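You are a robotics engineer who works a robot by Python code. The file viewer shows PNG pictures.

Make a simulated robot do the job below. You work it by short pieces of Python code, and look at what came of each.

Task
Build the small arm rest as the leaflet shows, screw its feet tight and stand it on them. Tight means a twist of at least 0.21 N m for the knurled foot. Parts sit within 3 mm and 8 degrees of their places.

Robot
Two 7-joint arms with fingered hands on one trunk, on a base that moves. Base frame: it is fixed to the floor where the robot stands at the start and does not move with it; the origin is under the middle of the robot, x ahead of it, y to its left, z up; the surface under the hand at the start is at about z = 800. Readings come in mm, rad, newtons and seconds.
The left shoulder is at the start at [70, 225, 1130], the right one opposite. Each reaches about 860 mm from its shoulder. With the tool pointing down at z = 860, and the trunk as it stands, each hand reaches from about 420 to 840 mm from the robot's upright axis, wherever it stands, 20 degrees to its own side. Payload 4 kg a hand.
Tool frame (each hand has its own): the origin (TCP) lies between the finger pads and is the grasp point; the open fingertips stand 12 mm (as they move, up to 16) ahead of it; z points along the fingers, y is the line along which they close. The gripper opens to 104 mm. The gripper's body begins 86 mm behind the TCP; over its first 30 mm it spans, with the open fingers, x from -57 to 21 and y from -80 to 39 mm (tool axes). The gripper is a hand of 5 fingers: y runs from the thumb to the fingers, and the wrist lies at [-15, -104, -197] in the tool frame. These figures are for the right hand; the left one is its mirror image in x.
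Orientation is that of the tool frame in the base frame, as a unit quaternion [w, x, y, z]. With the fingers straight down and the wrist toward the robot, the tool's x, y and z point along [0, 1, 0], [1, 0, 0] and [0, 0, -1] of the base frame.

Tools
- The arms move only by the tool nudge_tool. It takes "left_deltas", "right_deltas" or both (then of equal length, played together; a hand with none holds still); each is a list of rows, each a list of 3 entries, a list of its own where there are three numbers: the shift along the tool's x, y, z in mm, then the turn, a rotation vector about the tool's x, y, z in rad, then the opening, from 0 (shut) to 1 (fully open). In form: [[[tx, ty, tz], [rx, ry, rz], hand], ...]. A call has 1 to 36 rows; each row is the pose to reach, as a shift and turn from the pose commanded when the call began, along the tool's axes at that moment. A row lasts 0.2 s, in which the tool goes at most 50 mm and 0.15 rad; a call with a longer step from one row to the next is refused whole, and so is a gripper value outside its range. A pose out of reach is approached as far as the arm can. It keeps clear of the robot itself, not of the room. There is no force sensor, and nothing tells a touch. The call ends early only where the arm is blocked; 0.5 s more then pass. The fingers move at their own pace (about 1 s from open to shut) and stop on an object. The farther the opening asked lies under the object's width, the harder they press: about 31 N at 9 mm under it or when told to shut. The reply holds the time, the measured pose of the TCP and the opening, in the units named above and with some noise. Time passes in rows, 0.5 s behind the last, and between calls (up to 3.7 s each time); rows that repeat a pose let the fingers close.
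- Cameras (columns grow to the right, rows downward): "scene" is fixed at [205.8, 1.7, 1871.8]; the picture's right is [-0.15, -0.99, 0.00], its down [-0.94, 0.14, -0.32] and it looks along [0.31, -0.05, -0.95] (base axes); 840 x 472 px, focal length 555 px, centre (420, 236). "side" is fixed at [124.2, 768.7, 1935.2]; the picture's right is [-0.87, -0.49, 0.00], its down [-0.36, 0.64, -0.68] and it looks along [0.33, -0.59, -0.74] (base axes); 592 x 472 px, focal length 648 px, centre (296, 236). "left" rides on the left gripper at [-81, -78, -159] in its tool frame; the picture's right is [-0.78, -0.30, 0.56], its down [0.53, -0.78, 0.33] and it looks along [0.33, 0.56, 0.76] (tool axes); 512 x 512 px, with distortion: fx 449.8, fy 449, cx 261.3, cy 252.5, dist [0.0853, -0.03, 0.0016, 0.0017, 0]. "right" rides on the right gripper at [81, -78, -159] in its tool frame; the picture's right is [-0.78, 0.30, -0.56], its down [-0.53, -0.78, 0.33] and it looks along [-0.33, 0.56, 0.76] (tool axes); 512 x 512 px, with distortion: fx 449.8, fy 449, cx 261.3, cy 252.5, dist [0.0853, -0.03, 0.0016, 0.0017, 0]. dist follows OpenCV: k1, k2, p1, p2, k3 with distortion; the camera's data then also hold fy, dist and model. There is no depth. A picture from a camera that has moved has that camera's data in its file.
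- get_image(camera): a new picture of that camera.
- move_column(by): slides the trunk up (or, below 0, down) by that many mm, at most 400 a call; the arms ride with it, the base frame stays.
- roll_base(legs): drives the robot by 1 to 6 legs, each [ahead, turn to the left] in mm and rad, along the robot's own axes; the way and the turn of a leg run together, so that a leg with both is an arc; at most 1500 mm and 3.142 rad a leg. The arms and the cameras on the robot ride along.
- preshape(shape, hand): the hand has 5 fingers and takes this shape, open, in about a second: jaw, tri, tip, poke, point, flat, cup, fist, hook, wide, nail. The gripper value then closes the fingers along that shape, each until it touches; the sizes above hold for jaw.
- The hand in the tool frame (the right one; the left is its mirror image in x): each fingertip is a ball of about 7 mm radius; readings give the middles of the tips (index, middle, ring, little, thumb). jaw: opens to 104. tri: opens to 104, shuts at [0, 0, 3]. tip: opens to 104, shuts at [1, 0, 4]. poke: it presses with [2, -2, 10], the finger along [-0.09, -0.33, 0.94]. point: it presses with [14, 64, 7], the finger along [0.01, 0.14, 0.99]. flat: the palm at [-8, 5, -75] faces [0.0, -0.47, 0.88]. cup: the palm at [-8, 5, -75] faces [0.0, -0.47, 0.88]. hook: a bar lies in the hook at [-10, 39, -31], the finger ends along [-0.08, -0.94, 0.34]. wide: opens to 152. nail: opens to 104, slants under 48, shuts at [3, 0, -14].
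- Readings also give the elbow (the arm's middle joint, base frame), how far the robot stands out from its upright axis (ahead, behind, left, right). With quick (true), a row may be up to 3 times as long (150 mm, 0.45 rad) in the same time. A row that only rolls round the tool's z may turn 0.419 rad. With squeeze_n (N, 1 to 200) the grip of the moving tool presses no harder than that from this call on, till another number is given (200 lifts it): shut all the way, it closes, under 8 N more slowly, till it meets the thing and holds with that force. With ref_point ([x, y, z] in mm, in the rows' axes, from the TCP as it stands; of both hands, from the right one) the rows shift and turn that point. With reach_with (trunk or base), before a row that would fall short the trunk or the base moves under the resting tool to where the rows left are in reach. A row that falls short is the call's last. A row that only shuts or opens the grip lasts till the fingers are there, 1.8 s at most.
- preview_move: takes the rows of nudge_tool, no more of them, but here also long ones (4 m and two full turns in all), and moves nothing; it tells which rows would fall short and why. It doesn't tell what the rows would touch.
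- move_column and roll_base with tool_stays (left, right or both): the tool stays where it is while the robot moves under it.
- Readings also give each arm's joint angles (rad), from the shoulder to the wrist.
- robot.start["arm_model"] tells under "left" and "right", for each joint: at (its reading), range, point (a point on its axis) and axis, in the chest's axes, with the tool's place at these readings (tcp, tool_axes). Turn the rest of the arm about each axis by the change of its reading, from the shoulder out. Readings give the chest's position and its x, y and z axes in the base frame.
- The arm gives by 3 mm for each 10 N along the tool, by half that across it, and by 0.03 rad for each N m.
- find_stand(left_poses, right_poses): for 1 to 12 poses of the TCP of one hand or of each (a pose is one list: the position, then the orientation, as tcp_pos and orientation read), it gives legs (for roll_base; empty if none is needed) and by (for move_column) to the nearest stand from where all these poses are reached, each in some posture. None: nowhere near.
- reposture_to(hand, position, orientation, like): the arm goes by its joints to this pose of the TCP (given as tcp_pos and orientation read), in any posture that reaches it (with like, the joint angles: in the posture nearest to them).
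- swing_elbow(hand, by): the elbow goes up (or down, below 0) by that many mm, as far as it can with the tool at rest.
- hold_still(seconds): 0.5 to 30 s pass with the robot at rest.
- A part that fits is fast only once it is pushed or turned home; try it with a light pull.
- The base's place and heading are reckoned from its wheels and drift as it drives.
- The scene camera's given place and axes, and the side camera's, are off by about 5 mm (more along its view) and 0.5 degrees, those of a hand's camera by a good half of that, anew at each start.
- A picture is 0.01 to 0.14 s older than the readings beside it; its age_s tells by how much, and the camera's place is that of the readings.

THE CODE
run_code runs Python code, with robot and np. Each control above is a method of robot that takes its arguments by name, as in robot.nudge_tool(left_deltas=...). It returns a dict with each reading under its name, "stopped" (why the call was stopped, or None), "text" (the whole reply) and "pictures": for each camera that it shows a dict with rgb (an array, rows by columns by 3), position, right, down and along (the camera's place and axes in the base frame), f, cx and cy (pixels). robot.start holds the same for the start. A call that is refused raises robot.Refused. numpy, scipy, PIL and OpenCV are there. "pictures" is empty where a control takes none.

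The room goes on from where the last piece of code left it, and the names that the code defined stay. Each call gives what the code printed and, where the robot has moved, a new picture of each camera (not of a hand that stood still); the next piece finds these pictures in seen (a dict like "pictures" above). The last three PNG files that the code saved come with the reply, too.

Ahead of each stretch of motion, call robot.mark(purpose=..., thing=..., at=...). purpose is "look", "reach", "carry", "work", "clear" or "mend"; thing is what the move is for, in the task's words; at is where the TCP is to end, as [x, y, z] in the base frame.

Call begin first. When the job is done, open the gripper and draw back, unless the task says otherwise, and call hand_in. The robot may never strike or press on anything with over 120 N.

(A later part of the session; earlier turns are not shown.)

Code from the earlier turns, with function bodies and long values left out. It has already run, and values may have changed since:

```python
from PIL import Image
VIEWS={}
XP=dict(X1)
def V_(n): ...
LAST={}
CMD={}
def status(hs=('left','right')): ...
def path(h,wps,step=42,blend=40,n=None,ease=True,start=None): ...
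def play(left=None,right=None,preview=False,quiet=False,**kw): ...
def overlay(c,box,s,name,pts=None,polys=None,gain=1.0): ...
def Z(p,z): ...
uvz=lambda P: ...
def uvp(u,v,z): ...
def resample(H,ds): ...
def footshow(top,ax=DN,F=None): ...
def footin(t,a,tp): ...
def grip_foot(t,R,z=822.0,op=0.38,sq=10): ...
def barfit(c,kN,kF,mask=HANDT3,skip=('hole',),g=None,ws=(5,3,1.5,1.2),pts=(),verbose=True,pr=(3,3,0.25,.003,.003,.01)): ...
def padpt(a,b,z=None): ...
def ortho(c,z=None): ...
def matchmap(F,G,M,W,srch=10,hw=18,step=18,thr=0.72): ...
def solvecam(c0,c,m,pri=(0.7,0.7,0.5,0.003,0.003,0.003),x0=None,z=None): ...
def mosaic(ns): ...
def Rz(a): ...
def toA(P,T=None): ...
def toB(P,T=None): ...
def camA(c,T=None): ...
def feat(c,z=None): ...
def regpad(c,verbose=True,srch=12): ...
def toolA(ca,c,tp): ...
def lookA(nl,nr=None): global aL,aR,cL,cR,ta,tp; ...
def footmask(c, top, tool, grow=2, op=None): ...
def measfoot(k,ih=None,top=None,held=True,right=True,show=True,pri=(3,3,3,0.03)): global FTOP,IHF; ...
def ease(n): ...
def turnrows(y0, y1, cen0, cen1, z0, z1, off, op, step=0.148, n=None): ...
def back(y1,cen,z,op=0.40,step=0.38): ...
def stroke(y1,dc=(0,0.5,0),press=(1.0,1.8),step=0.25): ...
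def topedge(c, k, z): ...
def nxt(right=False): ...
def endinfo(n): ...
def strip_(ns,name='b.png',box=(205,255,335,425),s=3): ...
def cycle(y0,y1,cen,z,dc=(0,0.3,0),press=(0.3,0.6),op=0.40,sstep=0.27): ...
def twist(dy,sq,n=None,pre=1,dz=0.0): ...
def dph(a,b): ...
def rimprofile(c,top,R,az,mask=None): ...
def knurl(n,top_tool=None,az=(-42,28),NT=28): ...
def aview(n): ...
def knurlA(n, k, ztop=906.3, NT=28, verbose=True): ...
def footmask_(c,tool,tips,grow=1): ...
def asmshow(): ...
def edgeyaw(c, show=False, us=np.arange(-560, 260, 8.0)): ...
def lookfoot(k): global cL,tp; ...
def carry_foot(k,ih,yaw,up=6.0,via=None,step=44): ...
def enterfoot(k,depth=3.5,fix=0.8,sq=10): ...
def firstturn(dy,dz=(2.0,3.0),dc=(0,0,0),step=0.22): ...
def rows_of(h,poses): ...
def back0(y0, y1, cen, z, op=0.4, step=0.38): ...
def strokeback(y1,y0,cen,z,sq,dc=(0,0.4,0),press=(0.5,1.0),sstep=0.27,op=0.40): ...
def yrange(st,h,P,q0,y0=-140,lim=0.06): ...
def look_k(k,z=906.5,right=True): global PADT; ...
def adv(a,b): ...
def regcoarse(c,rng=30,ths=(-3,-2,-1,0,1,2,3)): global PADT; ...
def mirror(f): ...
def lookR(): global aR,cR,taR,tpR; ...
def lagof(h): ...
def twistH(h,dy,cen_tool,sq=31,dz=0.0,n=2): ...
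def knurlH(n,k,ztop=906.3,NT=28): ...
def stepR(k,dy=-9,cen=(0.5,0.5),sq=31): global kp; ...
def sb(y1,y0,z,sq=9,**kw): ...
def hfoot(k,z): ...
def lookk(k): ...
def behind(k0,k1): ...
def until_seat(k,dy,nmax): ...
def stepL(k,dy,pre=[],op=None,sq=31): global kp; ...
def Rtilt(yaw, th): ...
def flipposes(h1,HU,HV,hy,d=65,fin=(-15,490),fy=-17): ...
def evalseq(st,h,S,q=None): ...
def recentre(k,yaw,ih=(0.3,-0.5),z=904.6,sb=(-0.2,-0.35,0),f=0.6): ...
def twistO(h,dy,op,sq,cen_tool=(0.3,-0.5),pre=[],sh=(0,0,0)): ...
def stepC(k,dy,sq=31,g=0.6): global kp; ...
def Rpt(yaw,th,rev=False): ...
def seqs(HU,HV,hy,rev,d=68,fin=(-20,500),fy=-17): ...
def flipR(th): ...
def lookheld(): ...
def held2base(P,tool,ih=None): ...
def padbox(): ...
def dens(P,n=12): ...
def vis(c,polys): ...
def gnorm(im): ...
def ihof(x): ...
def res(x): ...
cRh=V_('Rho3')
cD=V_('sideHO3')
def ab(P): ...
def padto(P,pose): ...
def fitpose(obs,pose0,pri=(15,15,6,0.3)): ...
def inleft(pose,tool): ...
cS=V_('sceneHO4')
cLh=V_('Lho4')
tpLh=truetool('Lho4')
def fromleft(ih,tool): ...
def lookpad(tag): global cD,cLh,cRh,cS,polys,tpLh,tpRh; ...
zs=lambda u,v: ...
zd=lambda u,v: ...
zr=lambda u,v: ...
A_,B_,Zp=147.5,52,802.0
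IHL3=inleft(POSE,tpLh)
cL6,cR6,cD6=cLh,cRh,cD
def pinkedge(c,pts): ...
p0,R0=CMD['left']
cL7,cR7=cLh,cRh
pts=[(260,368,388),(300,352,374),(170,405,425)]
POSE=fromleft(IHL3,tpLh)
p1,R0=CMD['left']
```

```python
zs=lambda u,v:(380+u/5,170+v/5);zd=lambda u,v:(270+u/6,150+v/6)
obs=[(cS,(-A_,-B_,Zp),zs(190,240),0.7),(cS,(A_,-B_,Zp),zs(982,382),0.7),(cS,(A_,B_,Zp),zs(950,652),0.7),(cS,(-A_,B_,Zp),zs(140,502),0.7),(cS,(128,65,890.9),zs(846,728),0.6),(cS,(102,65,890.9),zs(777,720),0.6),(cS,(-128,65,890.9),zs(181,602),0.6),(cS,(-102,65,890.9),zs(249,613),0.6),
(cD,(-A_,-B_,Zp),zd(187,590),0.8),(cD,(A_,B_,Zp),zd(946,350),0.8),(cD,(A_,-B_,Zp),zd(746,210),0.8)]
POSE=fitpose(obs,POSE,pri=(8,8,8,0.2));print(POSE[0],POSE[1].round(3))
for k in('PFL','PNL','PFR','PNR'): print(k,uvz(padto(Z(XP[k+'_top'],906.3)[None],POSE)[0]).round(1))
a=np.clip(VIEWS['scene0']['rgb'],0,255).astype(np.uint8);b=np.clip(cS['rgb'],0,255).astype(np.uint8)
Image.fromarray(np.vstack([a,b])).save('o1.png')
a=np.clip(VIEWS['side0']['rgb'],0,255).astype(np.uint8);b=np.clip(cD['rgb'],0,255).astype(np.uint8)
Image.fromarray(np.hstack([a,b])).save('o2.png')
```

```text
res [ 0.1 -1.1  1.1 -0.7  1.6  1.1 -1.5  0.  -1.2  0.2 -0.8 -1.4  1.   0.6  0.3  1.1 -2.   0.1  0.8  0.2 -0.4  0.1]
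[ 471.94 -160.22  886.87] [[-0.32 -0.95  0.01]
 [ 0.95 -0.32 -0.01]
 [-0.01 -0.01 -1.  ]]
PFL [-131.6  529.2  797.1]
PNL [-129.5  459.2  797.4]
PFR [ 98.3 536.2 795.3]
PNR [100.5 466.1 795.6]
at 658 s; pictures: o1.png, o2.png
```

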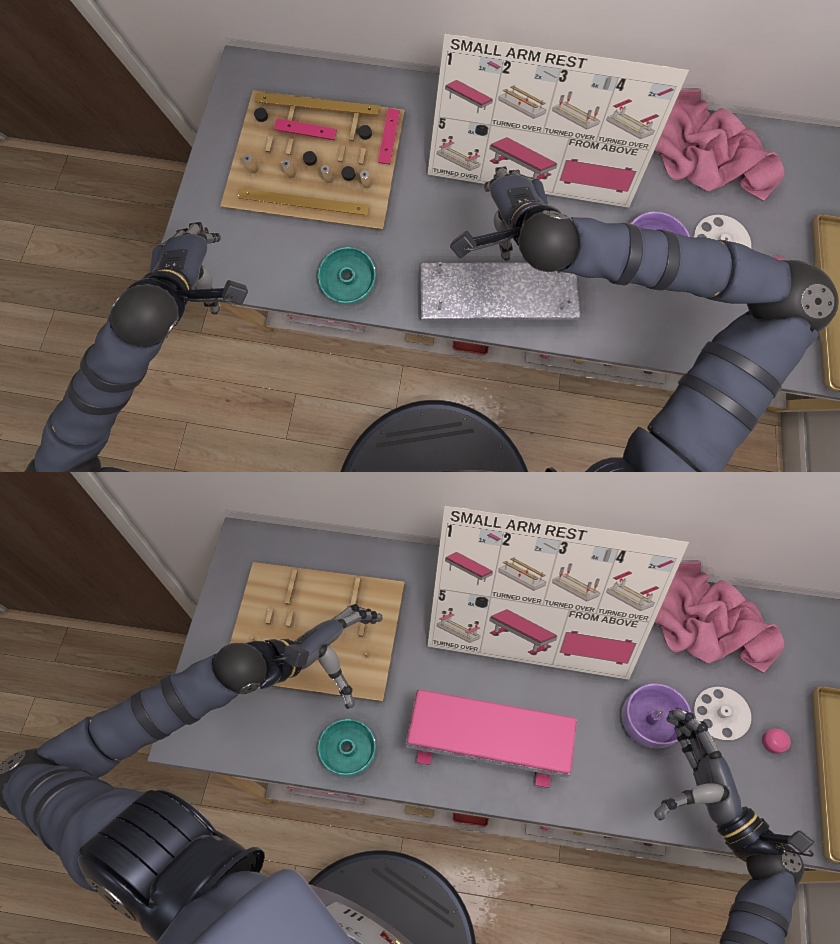

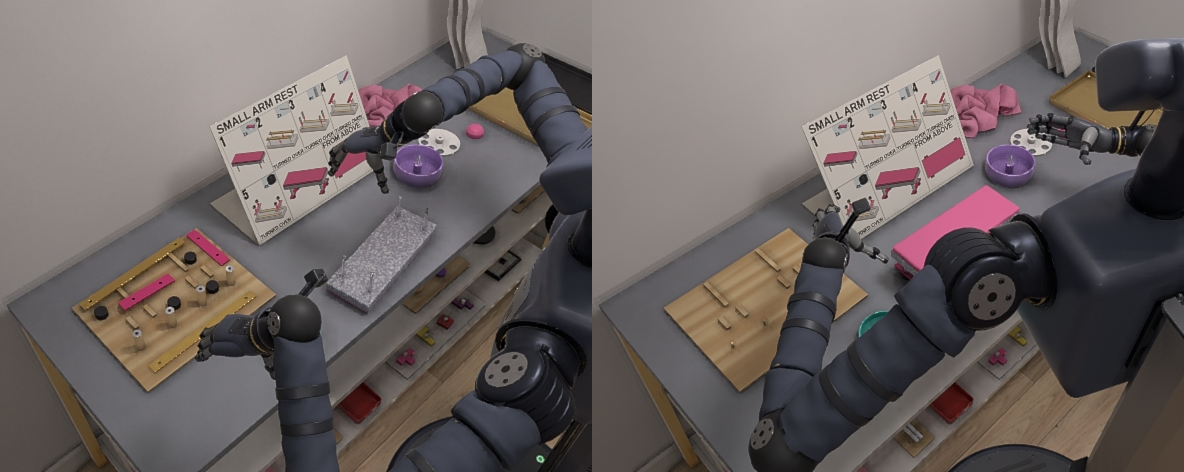

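Request:
hand_in()

```text
Handed in.
```

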